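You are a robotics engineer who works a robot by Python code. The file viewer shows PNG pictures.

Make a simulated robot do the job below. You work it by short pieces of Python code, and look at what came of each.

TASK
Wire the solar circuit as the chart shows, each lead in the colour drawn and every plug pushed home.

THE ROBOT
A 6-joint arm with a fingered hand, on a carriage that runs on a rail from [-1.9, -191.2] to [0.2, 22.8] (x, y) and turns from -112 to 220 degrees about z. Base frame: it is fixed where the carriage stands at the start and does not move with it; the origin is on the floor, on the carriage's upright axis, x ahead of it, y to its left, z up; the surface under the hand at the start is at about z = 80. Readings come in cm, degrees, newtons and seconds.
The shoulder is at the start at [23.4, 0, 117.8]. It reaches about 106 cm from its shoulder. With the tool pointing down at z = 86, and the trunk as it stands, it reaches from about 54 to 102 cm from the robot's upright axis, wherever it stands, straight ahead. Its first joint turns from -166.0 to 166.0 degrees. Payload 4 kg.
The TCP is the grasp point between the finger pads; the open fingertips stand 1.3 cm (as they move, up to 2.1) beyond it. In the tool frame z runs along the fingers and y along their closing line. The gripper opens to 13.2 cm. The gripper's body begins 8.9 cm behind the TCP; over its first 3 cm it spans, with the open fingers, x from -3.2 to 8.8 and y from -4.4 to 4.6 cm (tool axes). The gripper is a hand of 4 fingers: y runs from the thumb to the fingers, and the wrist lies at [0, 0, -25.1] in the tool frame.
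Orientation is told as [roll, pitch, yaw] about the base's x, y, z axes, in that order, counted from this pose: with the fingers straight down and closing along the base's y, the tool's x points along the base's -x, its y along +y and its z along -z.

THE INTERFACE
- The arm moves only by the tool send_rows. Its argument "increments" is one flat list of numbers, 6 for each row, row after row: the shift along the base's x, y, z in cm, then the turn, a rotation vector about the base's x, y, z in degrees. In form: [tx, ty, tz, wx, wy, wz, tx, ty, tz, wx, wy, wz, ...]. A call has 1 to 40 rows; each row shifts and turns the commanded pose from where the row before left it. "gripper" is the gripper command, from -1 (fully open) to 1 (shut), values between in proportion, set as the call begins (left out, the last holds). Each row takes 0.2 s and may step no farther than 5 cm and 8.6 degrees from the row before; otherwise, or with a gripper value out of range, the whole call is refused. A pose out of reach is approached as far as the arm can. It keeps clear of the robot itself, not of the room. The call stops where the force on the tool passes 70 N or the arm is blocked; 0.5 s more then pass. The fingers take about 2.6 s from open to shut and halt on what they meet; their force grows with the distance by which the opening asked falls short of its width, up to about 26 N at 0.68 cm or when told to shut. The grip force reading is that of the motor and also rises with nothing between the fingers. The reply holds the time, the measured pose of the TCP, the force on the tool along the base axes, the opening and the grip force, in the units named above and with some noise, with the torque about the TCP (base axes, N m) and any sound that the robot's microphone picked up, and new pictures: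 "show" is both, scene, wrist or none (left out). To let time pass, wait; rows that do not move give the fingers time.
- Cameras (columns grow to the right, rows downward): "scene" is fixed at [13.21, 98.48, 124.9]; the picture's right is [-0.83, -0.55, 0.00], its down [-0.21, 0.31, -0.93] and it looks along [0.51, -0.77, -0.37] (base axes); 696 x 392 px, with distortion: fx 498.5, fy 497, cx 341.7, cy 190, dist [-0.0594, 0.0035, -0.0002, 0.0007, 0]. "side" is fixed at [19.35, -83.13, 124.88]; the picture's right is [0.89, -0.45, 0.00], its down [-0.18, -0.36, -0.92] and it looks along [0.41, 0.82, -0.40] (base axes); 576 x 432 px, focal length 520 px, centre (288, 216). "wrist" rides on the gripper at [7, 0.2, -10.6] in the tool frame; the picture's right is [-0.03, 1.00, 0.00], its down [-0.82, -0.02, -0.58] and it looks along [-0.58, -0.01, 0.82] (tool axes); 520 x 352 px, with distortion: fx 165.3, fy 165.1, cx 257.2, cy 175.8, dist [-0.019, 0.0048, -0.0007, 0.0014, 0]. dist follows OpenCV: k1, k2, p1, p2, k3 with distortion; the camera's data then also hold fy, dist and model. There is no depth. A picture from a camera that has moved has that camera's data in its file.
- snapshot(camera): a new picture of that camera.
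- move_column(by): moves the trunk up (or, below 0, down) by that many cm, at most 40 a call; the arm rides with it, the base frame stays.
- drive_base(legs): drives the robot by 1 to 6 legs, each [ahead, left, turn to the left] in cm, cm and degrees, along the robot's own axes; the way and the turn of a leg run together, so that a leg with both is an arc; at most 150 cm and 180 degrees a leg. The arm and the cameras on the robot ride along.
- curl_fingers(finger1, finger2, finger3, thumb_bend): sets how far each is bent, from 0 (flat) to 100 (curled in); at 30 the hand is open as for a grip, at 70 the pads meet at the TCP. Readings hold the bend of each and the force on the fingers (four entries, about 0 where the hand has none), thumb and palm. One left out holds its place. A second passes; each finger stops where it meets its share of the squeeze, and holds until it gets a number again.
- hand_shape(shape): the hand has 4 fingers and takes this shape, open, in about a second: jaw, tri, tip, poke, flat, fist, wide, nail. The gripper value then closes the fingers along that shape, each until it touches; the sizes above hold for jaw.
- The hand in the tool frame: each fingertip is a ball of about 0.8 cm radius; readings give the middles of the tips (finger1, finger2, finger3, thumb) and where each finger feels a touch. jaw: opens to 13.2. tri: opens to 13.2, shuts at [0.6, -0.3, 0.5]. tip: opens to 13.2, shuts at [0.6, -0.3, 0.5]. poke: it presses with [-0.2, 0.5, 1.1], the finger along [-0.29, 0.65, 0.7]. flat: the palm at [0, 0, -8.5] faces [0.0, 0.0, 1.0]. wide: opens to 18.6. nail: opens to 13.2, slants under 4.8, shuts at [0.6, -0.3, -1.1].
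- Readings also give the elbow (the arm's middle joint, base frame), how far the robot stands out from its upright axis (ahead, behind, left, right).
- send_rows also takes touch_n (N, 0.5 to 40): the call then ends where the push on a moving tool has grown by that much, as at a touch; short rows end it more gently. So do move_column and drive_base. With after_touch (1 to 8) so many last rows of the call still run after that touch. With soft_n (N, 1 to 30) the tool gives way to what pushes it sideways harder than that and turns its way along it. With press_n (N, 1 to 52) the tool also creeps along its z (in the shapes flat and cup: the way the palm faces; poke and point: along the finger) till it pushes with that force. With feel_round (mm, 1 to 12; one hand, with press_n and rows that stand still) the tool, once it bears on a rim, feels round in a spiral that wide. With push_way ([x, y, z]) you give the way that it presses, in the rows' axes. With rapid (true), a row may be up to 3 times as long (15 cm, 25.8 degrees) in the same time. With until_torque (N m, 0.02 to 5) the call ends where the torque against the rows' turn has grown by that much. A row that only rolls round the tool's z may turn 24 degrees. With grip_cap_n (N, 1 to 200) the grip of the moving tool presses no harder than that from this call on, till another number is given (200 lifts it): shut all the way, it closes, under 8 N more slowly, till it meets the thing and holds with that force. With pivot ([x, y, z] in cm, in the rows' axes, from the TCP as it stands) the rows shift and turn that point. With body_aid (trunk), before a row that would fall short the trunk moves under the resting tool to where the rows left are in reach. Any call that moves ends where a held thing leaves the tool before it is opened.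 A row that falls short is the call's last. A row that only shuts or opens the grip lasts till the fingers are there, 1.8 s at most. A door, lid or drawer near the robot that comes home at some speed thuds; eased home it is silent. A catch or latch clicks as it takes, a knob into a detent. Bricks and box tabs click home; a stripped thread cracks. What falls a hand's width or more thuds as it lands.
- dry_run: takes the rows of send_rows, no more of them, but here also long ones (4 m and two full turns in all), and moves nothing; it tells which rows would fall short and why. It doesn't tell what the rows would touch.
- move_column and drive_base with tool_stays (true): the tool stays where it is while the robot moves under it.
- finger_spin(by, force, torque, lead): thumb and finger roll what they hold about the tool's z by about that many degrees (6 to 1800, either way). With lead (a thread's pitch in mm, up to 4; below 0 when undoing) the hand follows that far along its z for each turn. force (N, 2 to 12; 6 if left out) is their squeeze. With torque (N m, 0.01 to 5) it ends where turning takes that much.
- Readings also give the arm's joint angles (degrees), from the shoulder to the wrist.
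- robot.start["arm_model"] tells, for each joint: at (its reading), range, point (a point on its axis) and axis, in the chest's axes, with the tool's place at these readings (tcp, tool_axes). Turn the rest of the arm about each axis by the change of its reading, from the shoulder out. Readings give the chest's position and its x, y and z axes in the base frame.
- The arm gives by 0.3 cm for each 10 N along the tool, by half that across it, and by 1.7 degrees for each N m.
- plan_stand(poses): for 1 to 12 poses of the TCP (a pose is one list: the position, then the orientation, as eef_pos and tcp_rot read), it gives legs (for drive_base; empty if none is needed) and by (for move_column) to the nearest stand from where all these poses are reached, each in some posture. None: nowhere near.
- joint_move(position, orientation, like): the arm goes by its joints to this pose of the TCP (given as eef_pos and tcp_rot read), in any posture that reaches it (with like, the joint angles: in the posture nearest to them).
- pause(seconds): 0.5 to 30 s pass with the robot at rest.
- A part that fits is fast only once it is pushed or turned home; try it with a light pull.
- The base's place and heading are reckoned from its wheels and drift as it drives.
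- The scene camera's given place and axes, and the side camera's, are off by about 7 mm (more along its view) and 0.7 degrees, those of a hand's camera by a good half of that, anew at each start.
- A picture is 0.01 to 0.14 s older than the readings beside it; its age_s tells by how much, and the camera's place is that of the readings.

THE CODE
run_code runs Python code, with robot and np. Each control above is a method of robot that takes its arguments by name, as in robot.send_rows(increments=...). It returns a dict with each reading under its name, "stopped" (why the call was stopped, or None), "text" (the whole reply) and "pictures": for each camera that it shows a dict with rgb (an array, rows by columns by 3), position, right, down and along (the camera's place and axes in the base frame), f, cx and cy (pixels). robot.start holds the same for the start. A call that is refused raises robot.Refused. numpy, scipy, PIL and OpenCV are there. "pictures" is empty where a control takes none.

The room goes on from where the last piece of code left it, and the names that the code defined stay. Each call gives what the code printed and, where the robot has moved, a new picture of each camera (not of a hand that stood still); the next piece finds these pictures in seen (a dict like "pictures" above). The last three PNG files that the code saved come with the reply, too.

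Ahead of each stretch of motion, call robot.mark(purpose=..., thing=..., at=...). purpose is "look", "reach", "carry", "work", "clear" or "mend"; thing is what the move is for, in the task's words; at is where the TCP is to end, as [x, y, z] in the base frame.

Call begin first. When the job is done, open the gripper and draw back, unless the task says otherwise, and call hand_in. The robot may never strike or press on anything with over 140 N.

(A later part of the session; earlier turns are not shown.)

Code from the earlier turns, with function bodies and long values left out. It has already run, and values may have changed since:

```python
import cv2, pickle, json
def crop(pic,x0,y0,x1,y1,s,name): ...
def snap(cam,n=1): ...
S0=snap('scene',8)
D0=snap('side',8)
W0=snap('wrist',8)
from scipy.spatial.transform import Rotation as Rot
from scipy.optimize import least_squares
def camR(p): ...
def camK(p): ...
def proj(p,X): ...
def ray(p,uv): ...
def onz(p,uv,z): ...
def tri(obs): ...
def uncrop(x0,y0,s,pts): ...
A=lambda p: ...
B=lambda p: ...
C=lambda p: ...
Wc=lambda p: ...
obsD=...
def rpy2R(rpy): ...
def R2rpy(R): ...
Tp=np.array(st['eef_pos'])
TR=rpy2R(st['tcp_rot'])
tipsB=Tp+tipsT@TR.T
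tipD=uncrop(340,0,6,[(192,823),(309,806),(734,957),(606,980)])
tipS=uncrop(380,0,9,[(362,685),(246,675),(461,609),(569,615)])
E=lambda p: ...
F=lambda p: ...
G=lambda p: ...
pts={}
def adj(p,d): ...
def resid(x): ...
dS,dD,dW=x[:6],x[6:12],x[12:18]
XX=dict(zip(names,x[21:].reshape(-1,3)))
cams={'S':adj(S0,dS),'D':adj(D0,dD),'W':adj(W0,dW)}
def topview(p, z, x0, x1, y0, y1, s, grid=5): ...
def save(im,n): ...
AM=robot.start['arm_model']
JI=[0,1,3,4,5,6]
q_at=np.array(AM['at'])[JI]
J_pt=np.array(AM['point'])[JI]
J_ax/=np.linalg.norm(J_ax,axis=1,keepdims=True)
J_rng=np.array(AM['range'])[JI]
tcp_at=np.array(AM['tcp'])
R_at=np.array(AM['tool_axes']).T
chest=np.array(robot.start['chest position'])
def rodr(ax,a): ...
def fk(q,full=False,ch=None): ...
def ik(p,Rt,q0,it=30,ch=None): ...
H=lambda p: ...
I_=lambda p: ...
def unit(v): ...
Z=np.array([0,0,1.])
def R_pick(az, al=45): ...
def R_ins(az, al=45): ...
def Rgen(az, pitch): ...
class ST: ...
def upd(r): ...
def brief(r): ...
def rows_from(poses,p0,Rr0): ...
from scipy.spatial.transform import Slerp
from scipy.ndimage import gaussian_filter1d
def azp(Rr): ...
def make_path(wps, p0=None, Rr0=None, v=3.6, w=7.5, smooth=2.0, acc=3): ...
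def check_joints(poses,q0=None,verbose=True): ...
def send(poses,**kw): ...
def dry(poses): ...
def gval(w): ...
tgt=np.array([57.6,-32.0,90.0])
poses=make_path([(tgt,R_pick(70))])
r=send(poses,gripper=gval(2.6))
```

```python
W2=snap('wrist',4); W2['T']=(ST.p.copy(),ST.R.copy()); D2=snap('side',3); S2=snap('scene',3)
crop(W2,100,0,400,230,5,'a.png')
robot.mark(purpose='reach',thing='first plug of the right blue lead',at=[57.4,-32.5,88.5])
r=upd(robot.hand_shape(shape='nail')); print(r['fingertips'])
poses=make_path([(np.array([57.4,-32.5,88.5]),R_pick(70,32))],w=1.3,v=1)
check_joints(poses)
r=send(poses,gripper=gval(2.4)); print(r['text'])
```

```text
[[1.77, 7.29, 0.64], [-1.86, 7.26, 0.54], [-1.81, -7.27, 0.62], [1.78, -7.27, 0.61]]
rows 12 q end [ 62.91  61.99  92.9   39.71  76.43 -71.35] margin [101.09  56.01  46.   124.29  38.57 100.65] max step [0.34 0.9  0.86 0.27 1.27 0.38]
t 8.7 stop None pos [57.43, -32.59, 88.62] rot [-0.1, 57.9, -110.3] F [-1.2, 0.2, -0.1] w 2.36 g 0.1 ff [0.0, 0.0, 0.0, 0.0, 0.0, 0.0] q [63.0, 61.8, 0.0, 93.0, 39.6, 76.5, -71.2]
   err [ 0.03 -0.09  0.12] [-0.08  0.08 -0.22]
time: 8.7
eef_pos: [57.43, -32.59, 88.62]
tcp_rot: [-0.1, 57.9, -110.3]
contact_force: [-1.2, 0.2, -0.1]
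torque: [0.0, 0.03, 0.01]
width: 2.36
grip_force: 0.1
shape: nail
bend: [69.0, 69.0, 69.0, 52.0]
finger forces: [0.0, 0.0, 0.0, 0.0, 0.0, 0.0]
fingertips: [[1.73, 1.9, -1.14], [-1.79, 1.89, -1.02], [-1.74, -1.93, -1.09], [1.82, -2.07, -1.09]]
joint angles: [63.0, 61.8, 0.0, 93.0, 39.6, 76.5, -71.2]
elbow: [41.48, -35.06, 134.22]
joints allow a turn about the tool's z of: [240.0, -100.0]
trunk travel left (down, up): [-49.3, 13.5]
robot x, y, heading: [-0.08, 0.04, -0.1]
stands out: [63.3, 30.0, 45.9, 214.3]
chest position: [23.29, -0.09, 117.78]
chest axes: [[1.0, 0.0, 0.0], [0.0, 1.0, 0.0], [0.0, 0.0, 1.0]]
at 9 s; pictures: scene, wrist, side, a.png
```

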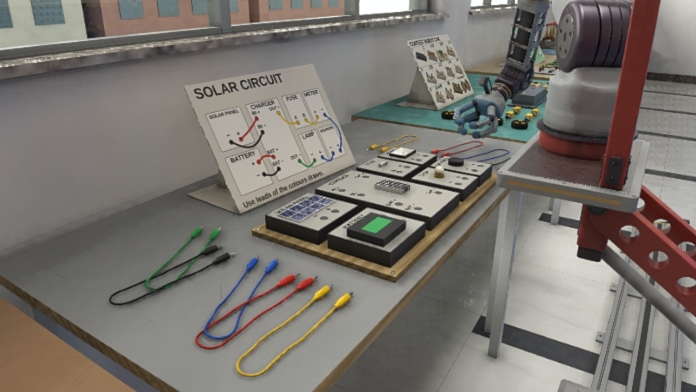

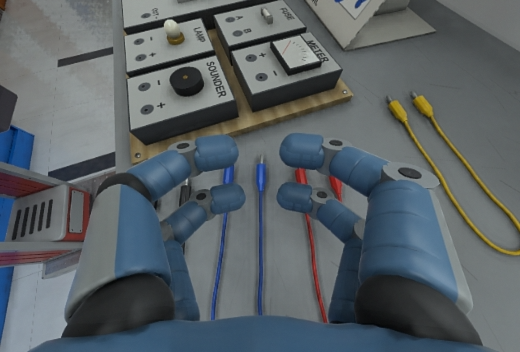

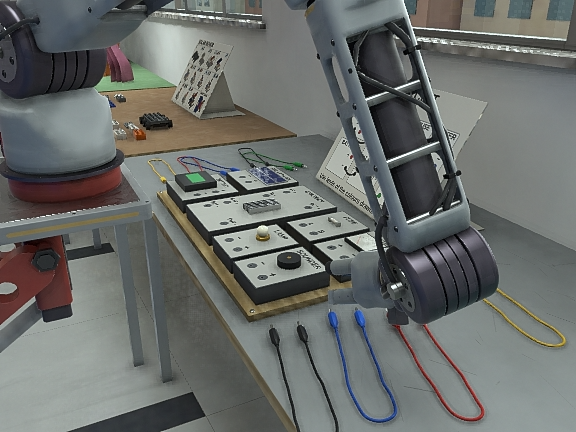

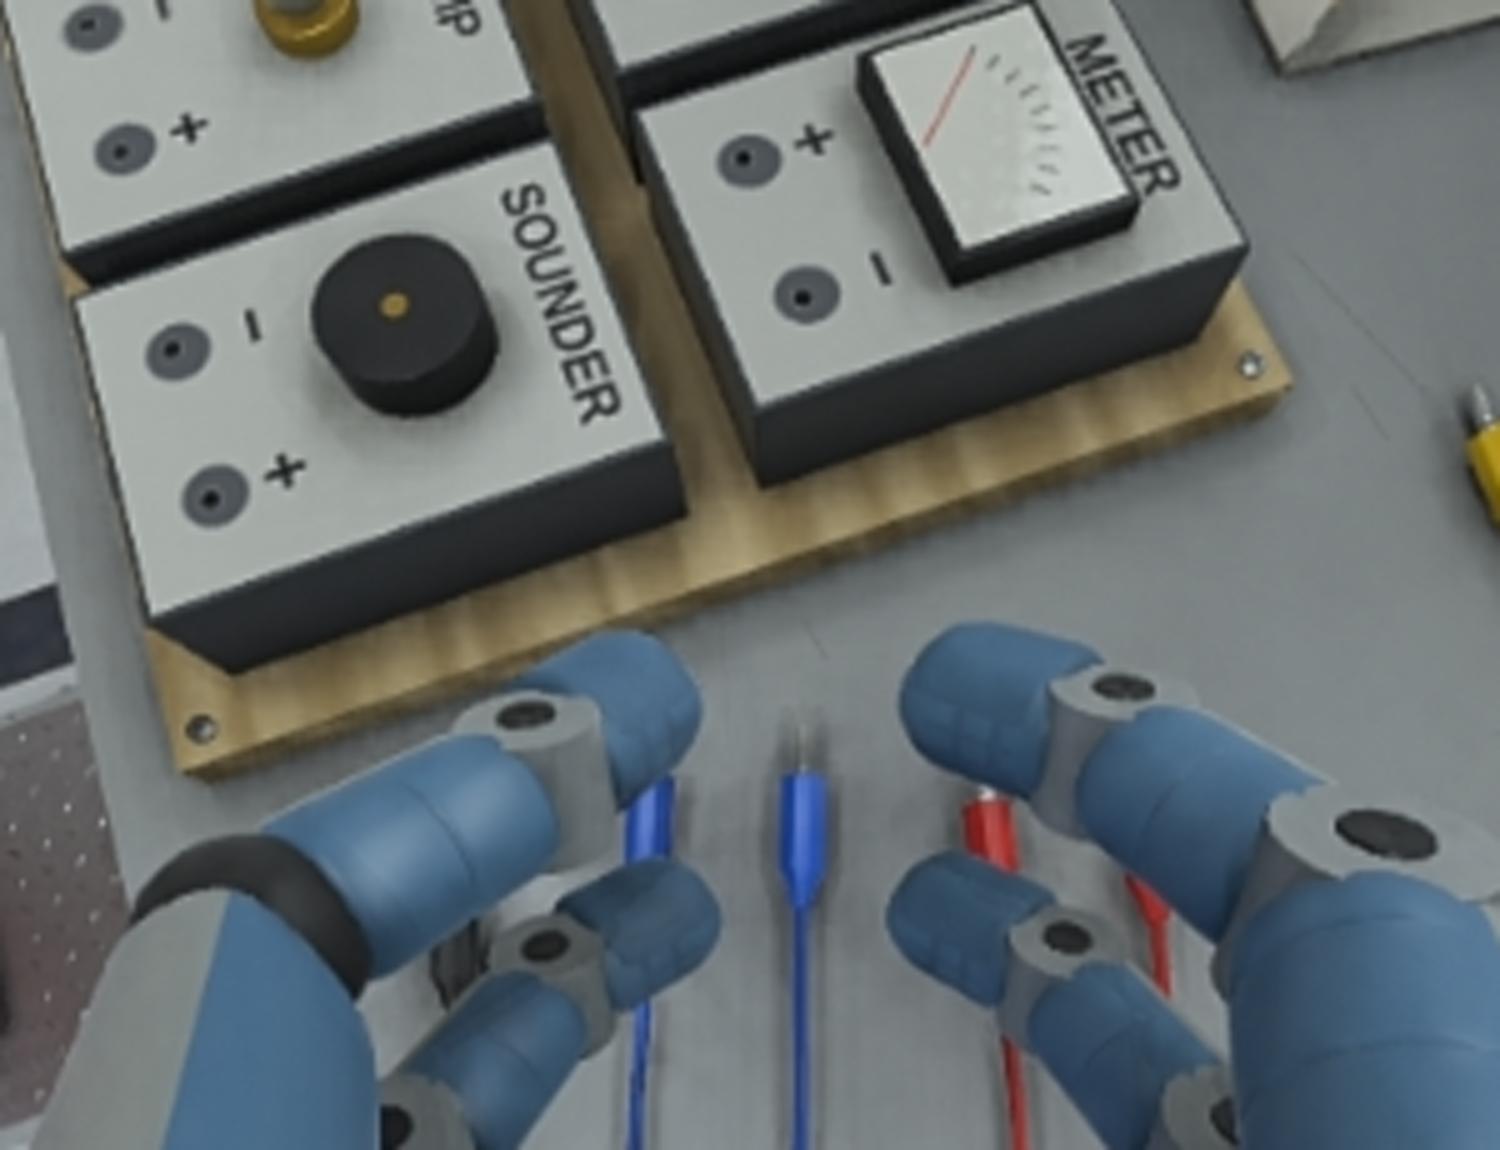

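```python
W3=snap('wrist',4); W3['T']=(ST.p.copy(),ST.R.copy())
r=upd(robot.curl_fingers(finger2=63,finger3=63)); print(r['text'])
W4=snap('wrist',4); W4['T']=(ST.p.copy(),ST.R.copy()); D4=snap('side',3); S4=snap('scene',3)
crop(W4,100,0,400,260,5,'a.png'); crop(S4,430,50,560,160,8,'b.png'); crop(D4,290,200,510,350,6,'c.png')
```

```text
time: 10.0
eef_pos: [57.44, -32.59, 88.6]
tcp_rot: [-0.1, 57.9, -110.3]
contact_force: [-0.7, -0.2, 0.0]
mean force: [0.0, -0.08, -0.12]
torque: [0.03, 0.0, 0.01]
width: 2.4
grip_force: 0.1
shape: fingers
bend: [69.0, 70.0, 70.0, 52.0]
finger forces: [0.1, 0.1, 0.0, 0.0, 0.1, 0.0]
fingertips: [[1.73, 1.9, -1.14], [-1.86, 1.27, -0.11], [-1.86, -1.25, -0.13], [1.77, -2.04, -1.1]]
joint angles: [63.0, 61.8, 0.0, 93.0, 39.6, 76.4, -71.2]
elbow: [41.48, -35.06, 134.22]
trunk travel left (down, up): [-49.3, 13.5]
robot x, y, heading: [-0.08, 0.04, -0.1]
stands out: [63.3, 30.0, 45.9, 214.3]
chest position: [23.29, -0.09, 117.78]
chest axes: [[1.0, 0.0, 0.0], [0.0, 1.0, 0.0], [0.0, 0.0, 1.0]]
at 10 s; pictures: scene, wrist, side, a.png, b.png, c.png
```

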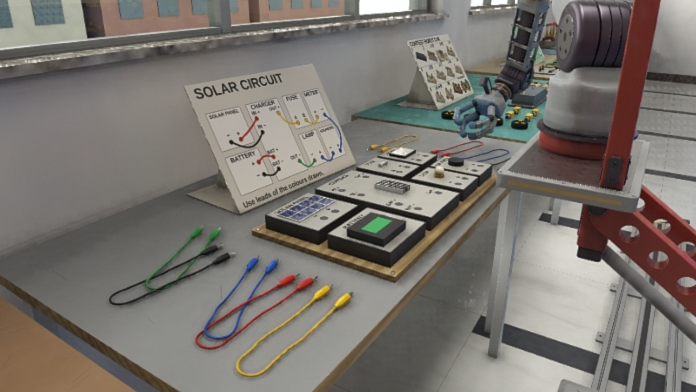

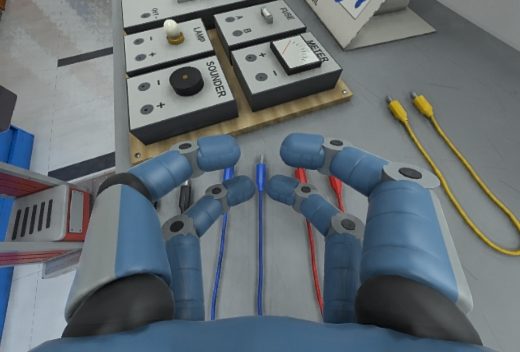

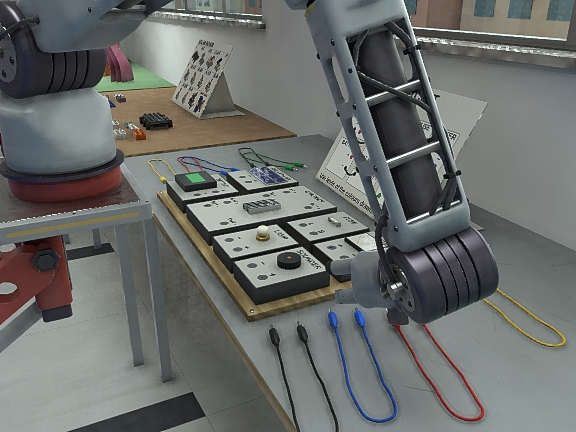

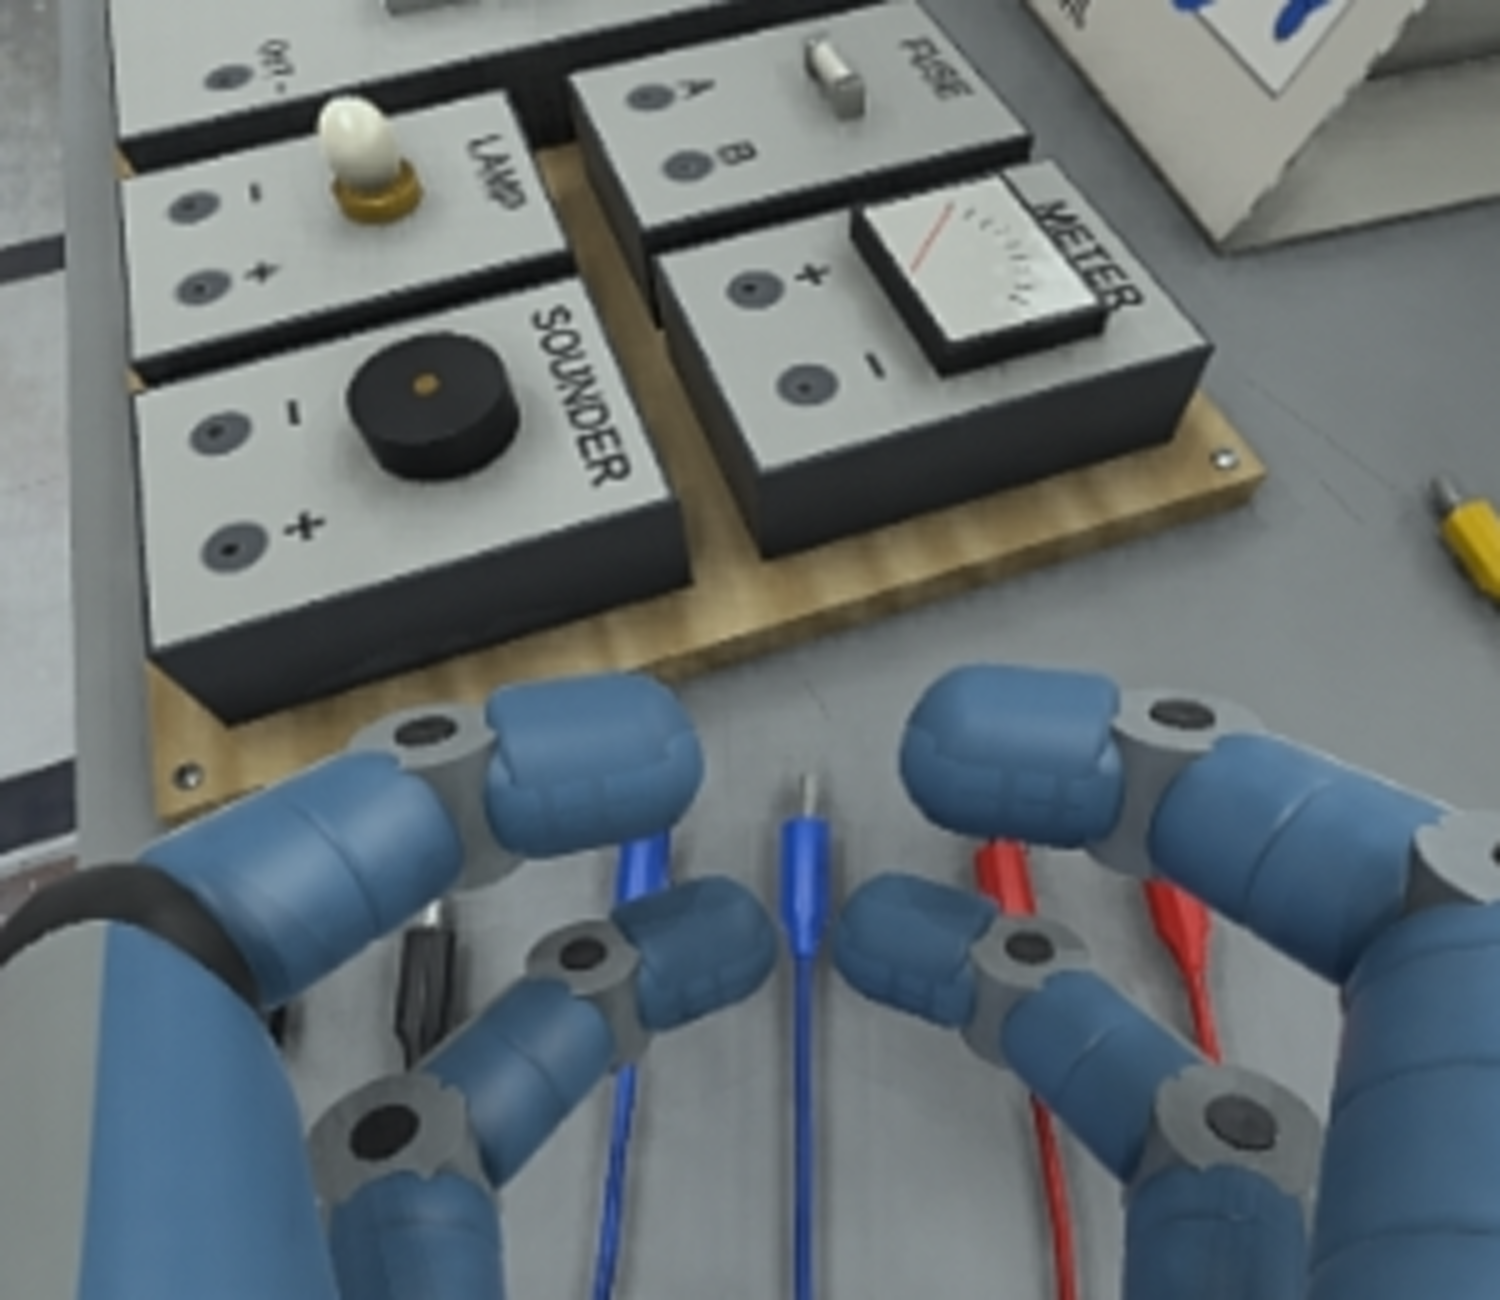

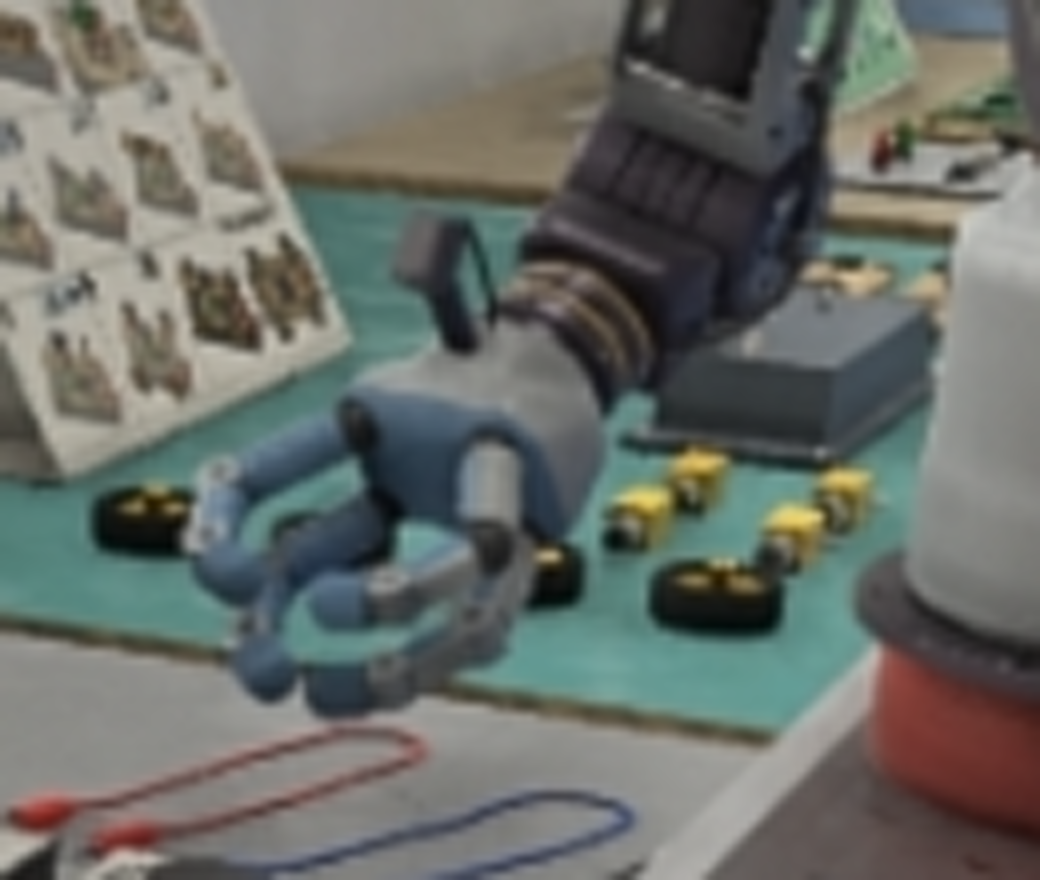

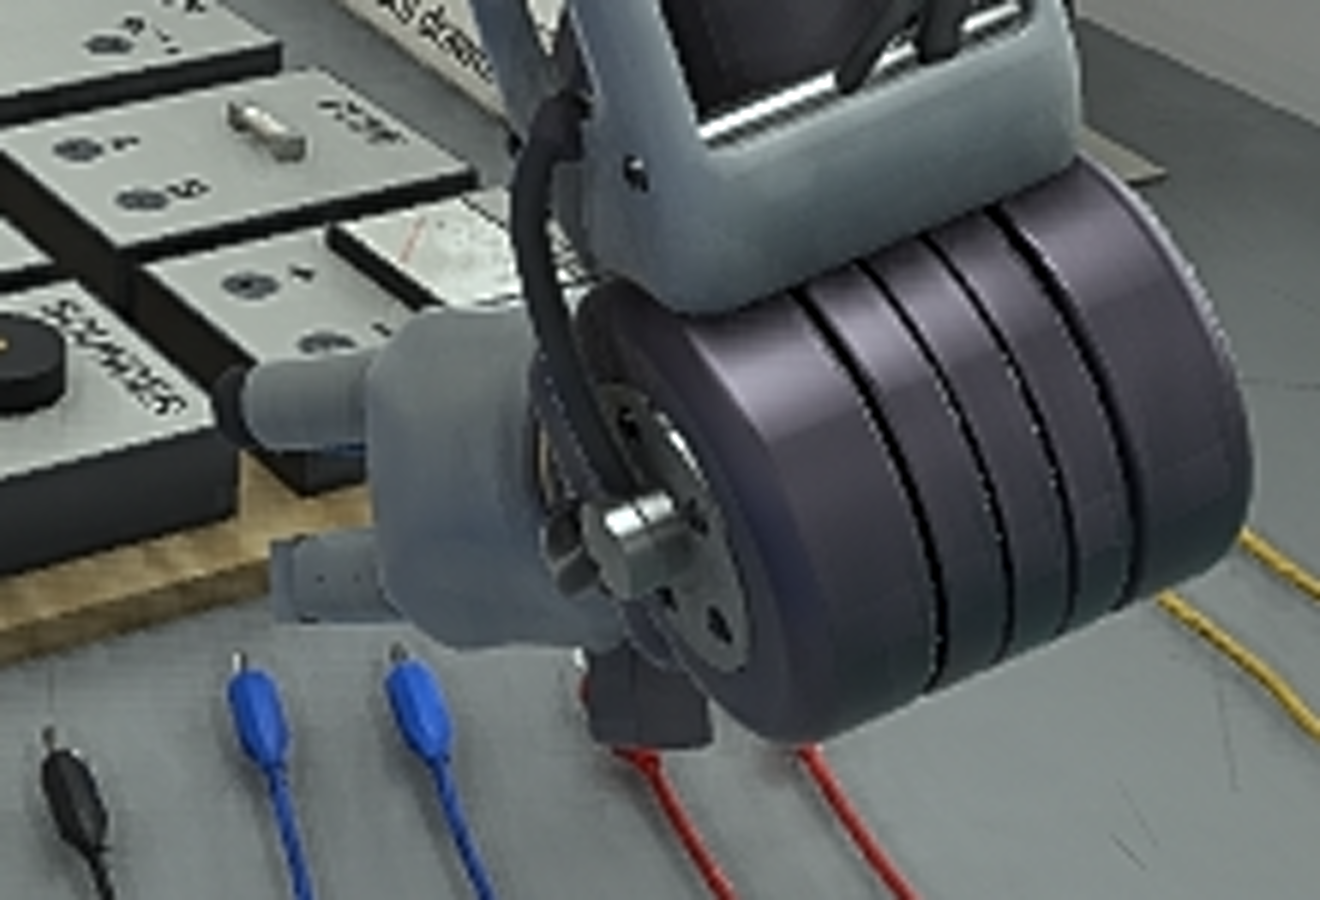

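```python
r=upd(robot.curl_fingers(finger2=62,finger3=62)); print(r['text'])
```

```text
time: 11.0
eef_pos: [57.44, -32.59, 88.6]
tcp_rot: [-0.1, 57.9, -110.3]
contact_force: [-0.1, 0.2, -0.9]
mean force: [-0.22, 0.06, 0.03]
torque: [0.0, -0.01, 0.05]
width: 2.43
grip_force: 0.0
shape: fingers
bend: [69.0, 62.0, 62.0, 52.0]
finger forces: [0.0, 0.0, 0.0, 0.0, 0.0, 0.1]
fingertips: [[1.73, 1.9, -1.14], [-1.81, 2.03, 0.51], [-1.73, -2.11, 0.46], [1.77, -2.04, -1.1]]
joint angles: [63.0, 61.8, 0.0, 93.0, 39.6, 76.4, -71.2]
elbow: [41.48, -35.06, 134.22]
trunk travel left (down, up): [-49.3, 13.5]
robot x, y, heading: [-0.08, 0.04, -0.1]
stands out: [63.3, 30.0, 45.9, 214.3]
chest position: [23.29, -0.09, 117.78]
chest axes: [[1.0, 0.0, 0.0], [0.0, 1.0, 0.0], [0.0, 0.0, 1.0]]
at 11 s; pictures: scene, wrist, side
```

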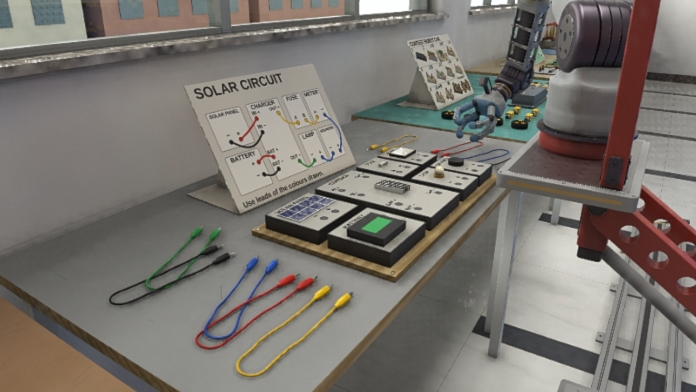

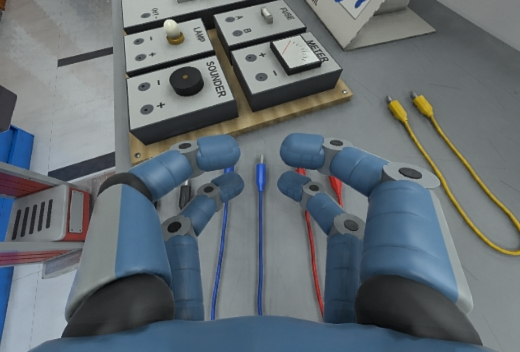

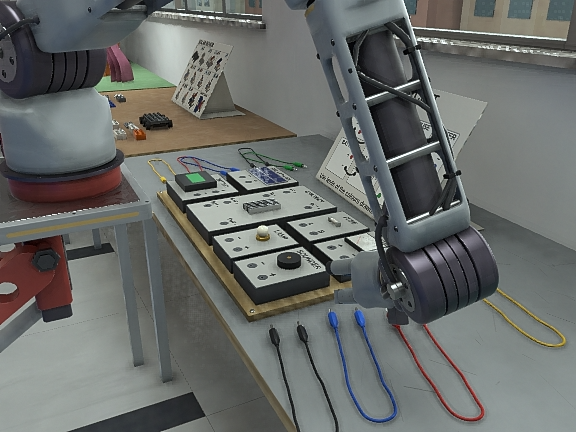

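```python
W5=snap('wrist',6); W5['T']=(ST.p.copy(),ST.R.copy()); W0['T']=(Tp,TR)
for Wv in (W0,W2,W3,W5):
    p,Rr=Wv['T']; print(Rr.T@(Wv['position']-p), np.round(camR(Wv)@Rr,4).ravel().tolist())
def rect(p,c,half,s,key='rgbf'):
    n=int(2*half*s); g=(np.arange(n)+.5)/s-half
    yy,xx=np.meshgrid(c[1]-g,c[0]-g); Pn=np.c_[xx.ravel(),yy.ravel(),np.full(xx.size,c[2])]
    uv=proj(p,Pn).reshape(n,n,2).astype(np.float32)
    im=p[key] if key in p else p['rgb'].astype(np.float32)
    out=cv2.remap(im,uv[...,0],uv[...,1],cv2.INTER_CUBIC,borderValue=(-1000,)*3)
    return out,xx,yy,uv
def find_sock(p,c,rad=0.72,srch=0.8,s=25):
    # match a dark disc with a light ring on the plane z=c[2]; returns 3D point, score
    half=rad+0.25+srch
    im,xx,yy,uv=rect(p,c,half,s)
    h,w=p['rgb'].shape[:2]
    g=im.mean(2); bad=(uv[...,0]<0)|(uv[...,0]>w-1)|(uv[...,1]<0)|(uv[...,1]>h-1)
    if bad.mean()>0.15: return None,0
    hi=np.percentile(g[~bad],80); g[bad]=hi; lo=np.percentile(g,10); g=np.clip(g,lo,hi*1.02).astype(np.float32)
    m=int((rad+0.25)*s); a=np.arange(-m,m+1)/s; rr=np.hypot(*np.meshgrid(a,a))
    T=np.clip((rr-rad)/0.2+.5,0,1).astype(np.float32); M=(rr<=rad+0.25).astype(np.float32)
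    T=(T-(T*M).sum()/M.sum())*M
    num=cv2.matchTemplate(g,T,cv2.TM_CCORR); s1=cv2.matchTemplate(g,M,cv2.TM_CCORR); s2=cv2.matchTemplate(g*g,M,cv2.TM_CCORR)
    ncc=num/np.sqrt(np.maximum(s2-s1*s1/M.sum(),1)*(T*T).sum())
    sc=num*(ncc>0.5)
    i,j=np.unravel_index(sc.argmax(),sc.shape)
    if not(0<i<sc.shape[0]-1 and 0<j<sc.shape[1]-1): return None,0
    di=.5*(num[i-1,j]-num[i+1,j])/(num[i-1,j]-2*num[i,j]+num[i+1,j]); dj=.5*(num[i,j-1]-num[i,j+1])/(num[i,j-1]-2*num[i,j]+num[i,j+1])
    return np.array([xx[i+m,j+m]-di/s,yy[i+m,j+m]-dj/s,c[2]]),float(ncc[i,j])
SOCK=list(obsD)
def wadj(p,d):
    # d: offset and rotation in the camera's own axes
    Rm=camR(p); q=dict(p); q['position']=p['position']+Rm.T@d[:3]
    q['right'],q['down'],q['along']=Rot.from_rotvec(np.radians(d[3:6])).as_matrix().T@Rm; return q
dWc=np.r_[camR(W0)@dW[:3],camR(W0)@dW[3:]]
for nm,Wv in (('W0',W0),('W2',W2),('W5',W5)):
    for dd in (dWc*0,dWc):
        c=wadj(Wv,dd)
        print(nm,[(k,(f[0]-XX[k])[:2].round(2).tolist(),round(f[1],2)) for k in SOCK for f in [find_sock(c,XX[k],srch=1.3)] if f[0] is not None and f[1]>0.8])
im=rect(wadj(W2,dWc),XX['m-'],2.5,100)[0]; save(np.clip(im,0,255).astype(np.uint8),'a.png')
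```

```text
[  7.     0.31 -10.64] [-0.0274, 0.9996, -0.0003, -0.8163, -0.0226, -0.5772, -0.577, -0.0156, 0.8166]
[  6.9    0.04 -10.7 ] [-0.0259, 0.9997, -0.0007, -0.8157, -0.0216, -0.5781, -0.5779, -0.0144, 0.816]
[  7.07   0.12 -10.54] [-0.0247, 0.9997, 0.0036, -0.8175, -0.0181, -0.5756, -0.5754, -0.0172, 0.8177]
[  7.08   0.12 -10.55] [-0.0247, 0.9997, 0.0034, -0.8173, -0.0182, -0.576, -0.5757, -0.017, 0.8175]
W0 [('m+', [-0.75, 0.9], 0.81), ('m-', [-0.73, 0.77], 0.82)]
W0 [('in+', [-0.01, -0.0], 0.87), ('out+', [0.02, 0.01], 0.86), ('fA', [0.07, 0.0], 0.91), ('fB', [0.05, -0.02], 0.91), ('m+', [0.05, 0.01], 0.89), ('m-', [0.06, 0.01], 0.87)]
W2 []
W2 [('lamp+', [-0.15, 0.04], 0.86), ('snd-', [-0.15, 0.02], 0.82), ('snd+', [-0.13, 0.08], 0.86), ('m+', [-0.19, 0.06], 0.86), ('m-', [-0.22, 0.04], 0.83)]
W5 []
W5 [('out-', [-0.16, 0.59], 0.95), ('lamp+', [-0.11, 0.24], 0.84), ('snd-', [-0.1, 0.18], 0.83), ('snd+', [-0.07, 0.2], 0.88), ('fA', [-0.07, 0.44], 0.87), ('fB', [-0.08, 0.34], 0.89), ('m+', [-0.11, 0.22], 0.82), ('m-', [-0.1, 0.22], 0.83)]
at 11 s; pictures: a.png
```

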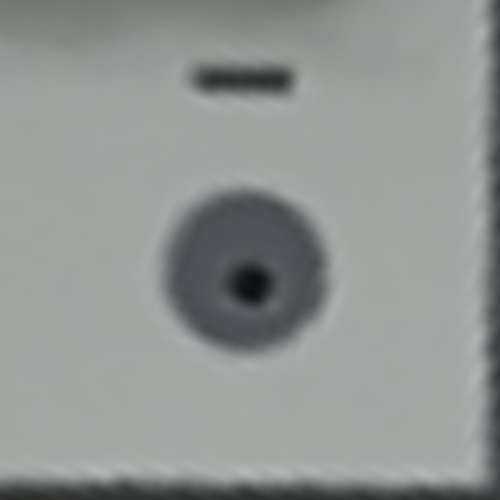

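```python
for Wv,(p,Rr) in ((W0,(Tp,TR)),(W2,(np.array([57.6,-32,90]),R_pick(70,45))),(W5,(np.array([57.4,-32.5,88.5]),R_pick(70,32)))):
    print(Rr.T@(Wv['position']-p), np.round(camR(Wv)@Rr,4).ravel().tolist())
for i in range(3):
    r=robot.snapshot(camera='wrist'); pp=r['pictures']['wrist']; print(r.keys(),pp['position'],pp['along'].tolist(),pp['age_s'])
for q7,(p,Rr) in (([31.2,26.5,108.3,0,45.2,-121.2],W0['T']),([60.0,53.3,101.0,37.1,64.0,-68.5],W2['T']),(ST.q,W5['T'])):
    a,b=fk(q7); print(a-p,np.degrees(Rot.from_matrix(b@Rr.T).as_rotvec()))
```

```text
[  7.     0.31 -10.64] [-0.0274, 0.9996, -0.0003, -0.8163, -0.0226, -0.5772, -0.577, -0.0156, 0.8166]
[  6.94   0.1  -10.74] [-0.0235, 0.9997, 0.0, -0.8167, -0.0191, -0.5767, -0.5765, -0.0136, 0.817]
[  7.14   0.18 -10.65] [-0.0275, 0.9996, 0.0007, -0.8162, -0.0221, -0.5773, -0.5771, -0.0164, 0.8165]
dict_keys(['stopped', 'text', 'taken', 'pictures']) [ 55.78 -37.49 100.2 ] [0.1168, 0.369, -0.9221] 0.044
dict_keys(['stopped', 'text', 'taken', 'pictures']) [ 55.78 -37.49 100.2 ] [0.1168, 0.369, -0.9221] 0.044
dict_keys(['stopped', 'text', 'taken', 'pictures']) [ 55.78 -37.49 100.2 ] [0.1168, 0.369, -0.9221] 0.044
[-0.08 -0.04  0.05] [ 0.  -0.  -0.1]
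[-0.15 -0.1  -0.03] [-0.02 -0.05  0.05]
[-0.13  0.03  0.01] [-0.    0.04  0.14]
at 11 s; pictures: none, as the robot has not moved
```

```python
a=robot.snapshot(camera='wrist')['pictures']['wrist']['rgb'].astype(float); b=robot.snapshot(camera='wrist')['pictures']['wrist']['rgb'].astype(float); print('snapshot diff',np.abs(a-b).mean())
views=[]  # wrist views: dict(pic=, obs={name:uv})
def add_view(Wv,thr=0.8,excl=()):
    c=wadj(Wv,dWc); o={}
    for k in SOCK:
        if k in excl: continue
        f,s=find_sock(c,XX[k],rad=0.82,srch=0.9)
        if f is not None and s>thr: o[k]=proj(c,f)[0]
    views.append(dict(pic=Wv,obs=o)); return o
for Wv in (W0,W2,W5): print(list(add_view(Wv)))
for k in pts:
    if 'W' in pts[k][0] and k not in SOCK and k!='sndFR': views[0]['obs'][k]=pts[k][0]['W']
pts.pop('sndFR',None)
pts['scrNR']=({'D':C((561,858))},'scr'); XX['scrNR']=np.array([44.6,-22,81.1])
K2=lambda p: uncrop(100,0,5,p)
views[1]['obs'].update({'scrFR':K2((1251,364)),'scrNR':K2((201,729)),'mFR':K2((1245,240)),'mNR':K2((760,406))})
views[2]['obs'].update({'scrFR':K2((1226,459)),'scrNR':K2((188,775)),'mFR':K2((1209,345)),'mNR':K2((763,472))})
for k in SOCK:
    for cn in 'SD':
        if cn in pts[k][0]:
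            f,s=find_sock(cams[cn],XX[k],rad=0.82,srch=0.7)
            if f is not None and s>0.75: pts[k][0][cn]=proj(cams[cn],f)[0]
ZS={'top':84.15,'scr':81.1,'plug':80.7}
def BA():
    global dS,dD,dWc,cams
    names=list(pts); nv=len(views); ix={k:i for i,k in enumerate(names)}
    fx={cn:([ix[k] for k in names if cn in pts[k][0]],np.array([pts[k][0][cn] for k in names if cn in pts[k][0]]),np.array([0.25 if k in SOCK else 0.6 for k in names if cn in pts[k][0]])) for cn in 'SD'}
    vx=[([ix[k] for k in v['obs']],np.array(list(v['obs'].values())).reshape(-1,2),np.array([0.15 if k in SOCK else 0.5 for k in v['obs']])) for v in views]
    pl=[(ix[k],['top','scr','plug'].index(pts[k][1])) for k in names if pts[k][1]]; pi,pj=np.array(pl).T
    def res(x):
        cm={'S':adj(S0,x[:6]),'D':adj(D0,x[6:12])}; dv=x[21:21+6*nv].reshape(-1,6); X=x[21+6*nv:].reshape(-1,3)
        r=[x[:12]/0.6,x[12:15]/.5,x[15:18]/.4,(dv[:,:3]/0.05).ravel(),(dv[:,3:]/0.1).ravel(),(X[pi,2]-x[18+pj])/0.02]
        for cn in 'SD':
            i,uv,sg=fx[cn]; r.append(((proj(cm[cn],X[i])-uv)/sg[:,None]).ravel())
        for v,(i,uv,sg),d in zip(views,vx,dv):
            if len(i): r.append(((proj(adj(wadj(v['pic'],x[12:18]),d),X[i])-uv)/sg[:,None]).ravel())
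        r.append(((proj(cm['D'],tipsB)-tipD)/0.8).ravel()); r.append(((proj(cm['S'],tipsB)-tipS)/0.6).ravel())
        return np.concatenate(r)
    x0=np.r_[dS,dD,dWc,ZS['top'],ZS['scr'],ZS['plug'],np.zeros(6*nv),np.ravel([XX[k] for k in names])]
    s=least_squares(res,x0,loss='soft_l1',x_scale='jac'); x=s.x
    dS,dD,dWc=x[:6],x[6:12],x[12:18]; ZS.update(top=x[18],scr=x[19],plug=x[20])
    for k,X in zip(names,x[21+6*nv:].reshape(-1,3)): XX[k]=X
    cams={'S':adj(S0,dS),'D':adj(D0,dD)}
    sd=np.sqrt(np.diag(np.linalg.inv(s.jac.T@s.jac)))
    print('cost',s.cost,len(s.fun),'max',np.abs(s.fun).max()); print(x[:18].reshape(3,6),x[18:21],'\nsd',sd[12:21]); print(x[21:21+6*nv].reshape(-1,6))
BA()
for k in XX: print(k,XX[k])
c5=wadj(W5,dWc)
def draw_tips(c,T,tips,im,x0,y0,s,r=0.8):
    p,Rr=T
    for t in tips:
        X=p+Rr@t; d=X-c['position']; n=unit(d); e1=unit(np.cross(n,[0,0,1])); e2=np.cross(n,e1)
        th=np.linspace(0,2*np.pi,40); uv=proj(c,X+r*(np.outer(np.cos(th),e1)+np.outer(np.sin(th),e2)))
        cv2.polylines(im,[(((uv-[x0,y0]+.5)*s-.5)*16).astype(np.int32)],True,(255,255,0),1,cv2.LINE_AA,4)
def big(pic,x0,y0,x1,y1,s): return cv2.resize(pic['rgb'][y0:y1,x0:x1],None,fx=s,fy=s,interpolation=cv2.INTER_CUBIC)
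im=big(W5,180,110,340,230,9); draw_tips(c5,W5['T'],ST.tips,im,180,110,9); save(im,'a.png')
```

```text
snapshot diff 18.583072916666666
['in+', 'out+', 'fA', 'fB', 'm+', 'm-']
['lamp+', 'snd-', 'snd+', 'm+', 'm-']
['out-', 'lamp-', 'lamp+', 'snd-', 'snd+', 'fA', 'fB', 'm+', 'm-']
cost 17.552911791142165 281 max 2.3558577182437546
[[-0.01 -0.02 -0.21  0.13 -0.42 -0.71]
 [ 0.38  0.63 -0.37  0.35 -0.34 -0.34]
 [-0.2  -0.    1.18 -0.27 -0.17 -0.12]] [84.16 81.2  80.74] 
sd [0.07 0.09 0.09 0.16 0.11 0.17 0.09 0.12 0.11]
[[-0.01 -0.02 -0.   -0.01  0.03  0.  ]
 [ 0.03  0.    0.01  0.04 -0.03 -0.02]
 [-0.01 -0.01 -0.02 -0.13  0.04  0.02]]
sol- [63.43 27.83 84.16]
sol+ [63.39 23.99 84.16]
in+ [68.29 13.99 84.16]
in- [63.38 14.01 84.16]
out+ [68.18  3.9  84.16]
cbat+ [54.38 14.14 84.15]
cbat- [50.07 14.18 84.15]
out- [49.97  4.11 84.15]
lamp- [48.21 -3.19 84.15]
lamp+ [48.17 -7.38 84.15]
snd- [ 48.09 -13.83  84.15]
snd+ [ 48.05 -18.01  84.15]
fA [63.08 -3.33 84.16]
fB [63.03 -7.52 84.15]
m+ [ 62.97 -13.98  84.15]
m- [ 62.92 -18.17  84.16]
bat+ [54.3  21.14 84.16]
bat- [50.08 21.18 84.16]
scrFR [ 74.57 -22.03  81.19]
scrNL [45.19 34.15 81.19]
redR1 [ 62.7  -32.06  80.74]
redR2 [ 66.43 -33.17  80.74]
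bluR2 [ 58.4  -29.67  80.74]
yelR1 [ 80.11 -27.36  80.73]
yelR2 [ 83.95 -27.93  80.74]
grn1 [85.18 40.51 80.73]
grn2 [81.52 39.28 80.73]
bluL1 [67.59 43.67 80.74]
chartBR [ 80.86 -12.46  80.45]
mFR [ 73.32 -20.72  84.15]
mNR [ 60.78 -20.62  84.15]
sndFR [ 58.29 -20.58  84.17]
chNR [46.1   1.7  84.16]
chNL [46.27 16.57 84.16]
scrNR [ 44.6  -21.69  81.2 ]
at 11 s; pictures: a.png
```

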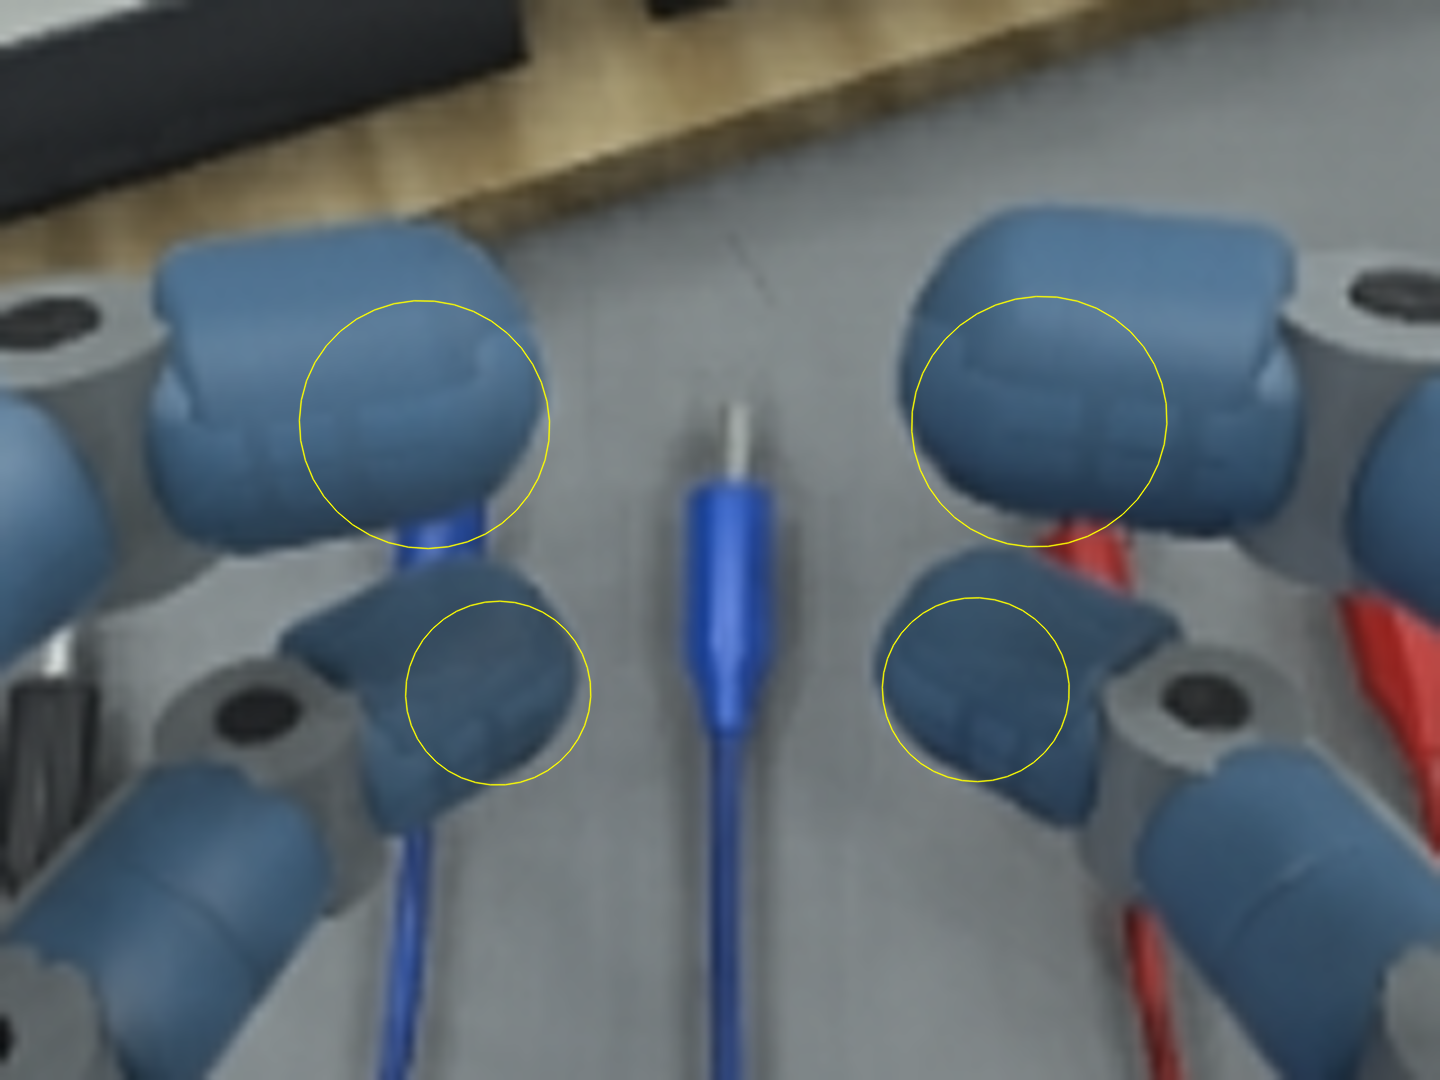

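```python
U=lambda p: uncrop(180,110,9,p)
P=onz(c5,U([(737,402),(730,483),(729,660),(727,733),(688,570),(773,570)]),80.72); print(P, np.linalg.norm(np.diff(P,axis=0),axis=1))
def rect_az(p,c,az,L,Wd,s,grid=True):
    a=np.array([np.cos(np.radians(az)),np.sin(np.radians(az)),0]); b=np.array([a[1],-a[0],0])  # up=a, right=b
    v=L-(np.arange(int(2*L*s))+.5)/s; u=(np.arange(int(2*Wd*s))+.5)/s-Wd
    uu,vv=np.meshgrid(u,v); Pn=np.array(c)+uu[...,None]*b+vv[...,None]*a
    uv=proj(p,Pn.reshape(-1,3)).reshape(*uu.shape,2).astype(np.float32)
    im=cv2.remap(p['rgb'],uv[...,0],uv[...,1],cv2.INTER_CUBIC)
    if grid:
        for k in range(-int(L),int(L)+1):
            y=int((L-k)*s); cv2.line(im,(0,y),(25,y),(255,255,0),1); cv2.putText(im,str(k),(28,y+4),0,.45,(255,255,0),1)
            cv2.line(im,(int(Wd*s)-4,y),(int(Wd*s)+4,y),(255,255,0),1)
        for k in range(-int(Wd),int(Wd)+1):
            x=int((Wd+k)*s); cv2.line(im,(x,0),(x,15),(255,255,0),1)
    return im
c0=P[1].copy()
ims=[rect_az(wadj(Wv,dWc),c0,70,5,1.8,90) for Wv in (W0,W2,W5)]+[rect_az(cams['D'],c0,70,5,1.8,90)]
save(np.hstack(ims),'a.png')
ims=[]
for Wv in (W0,W2,W5):
    ims.append(np.hstack([rect_az(wadj(Wv,dWc),XX[k],0,1.3,1.3,90,False) for k in ('m-','m+','fB','snd+','snd-','lamp+')]))
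im=np.vstack(ims); n=234
for i in range(3):
    for j in range(6): cv2.drawMarker(im,(j*n+n//2,i*n+n//2),(255,255,0),cv2.MARKER_CROSS,8,1)
save(im,'b.png')
```

```text
[[ 59.52 -27.11  80.72]
 [ 58.97 -28.27  80.72]
 [ 58.02 -30.69  80.72]
 [ 57.64 -31.62  80.72]
 [ 57.97 -29.28  80.72]
 [ 59.04 -29.7   80.72]] [1.28 2.6  1.   2.35 1.15]
at 11 s; pictures: a.png, b.png
```

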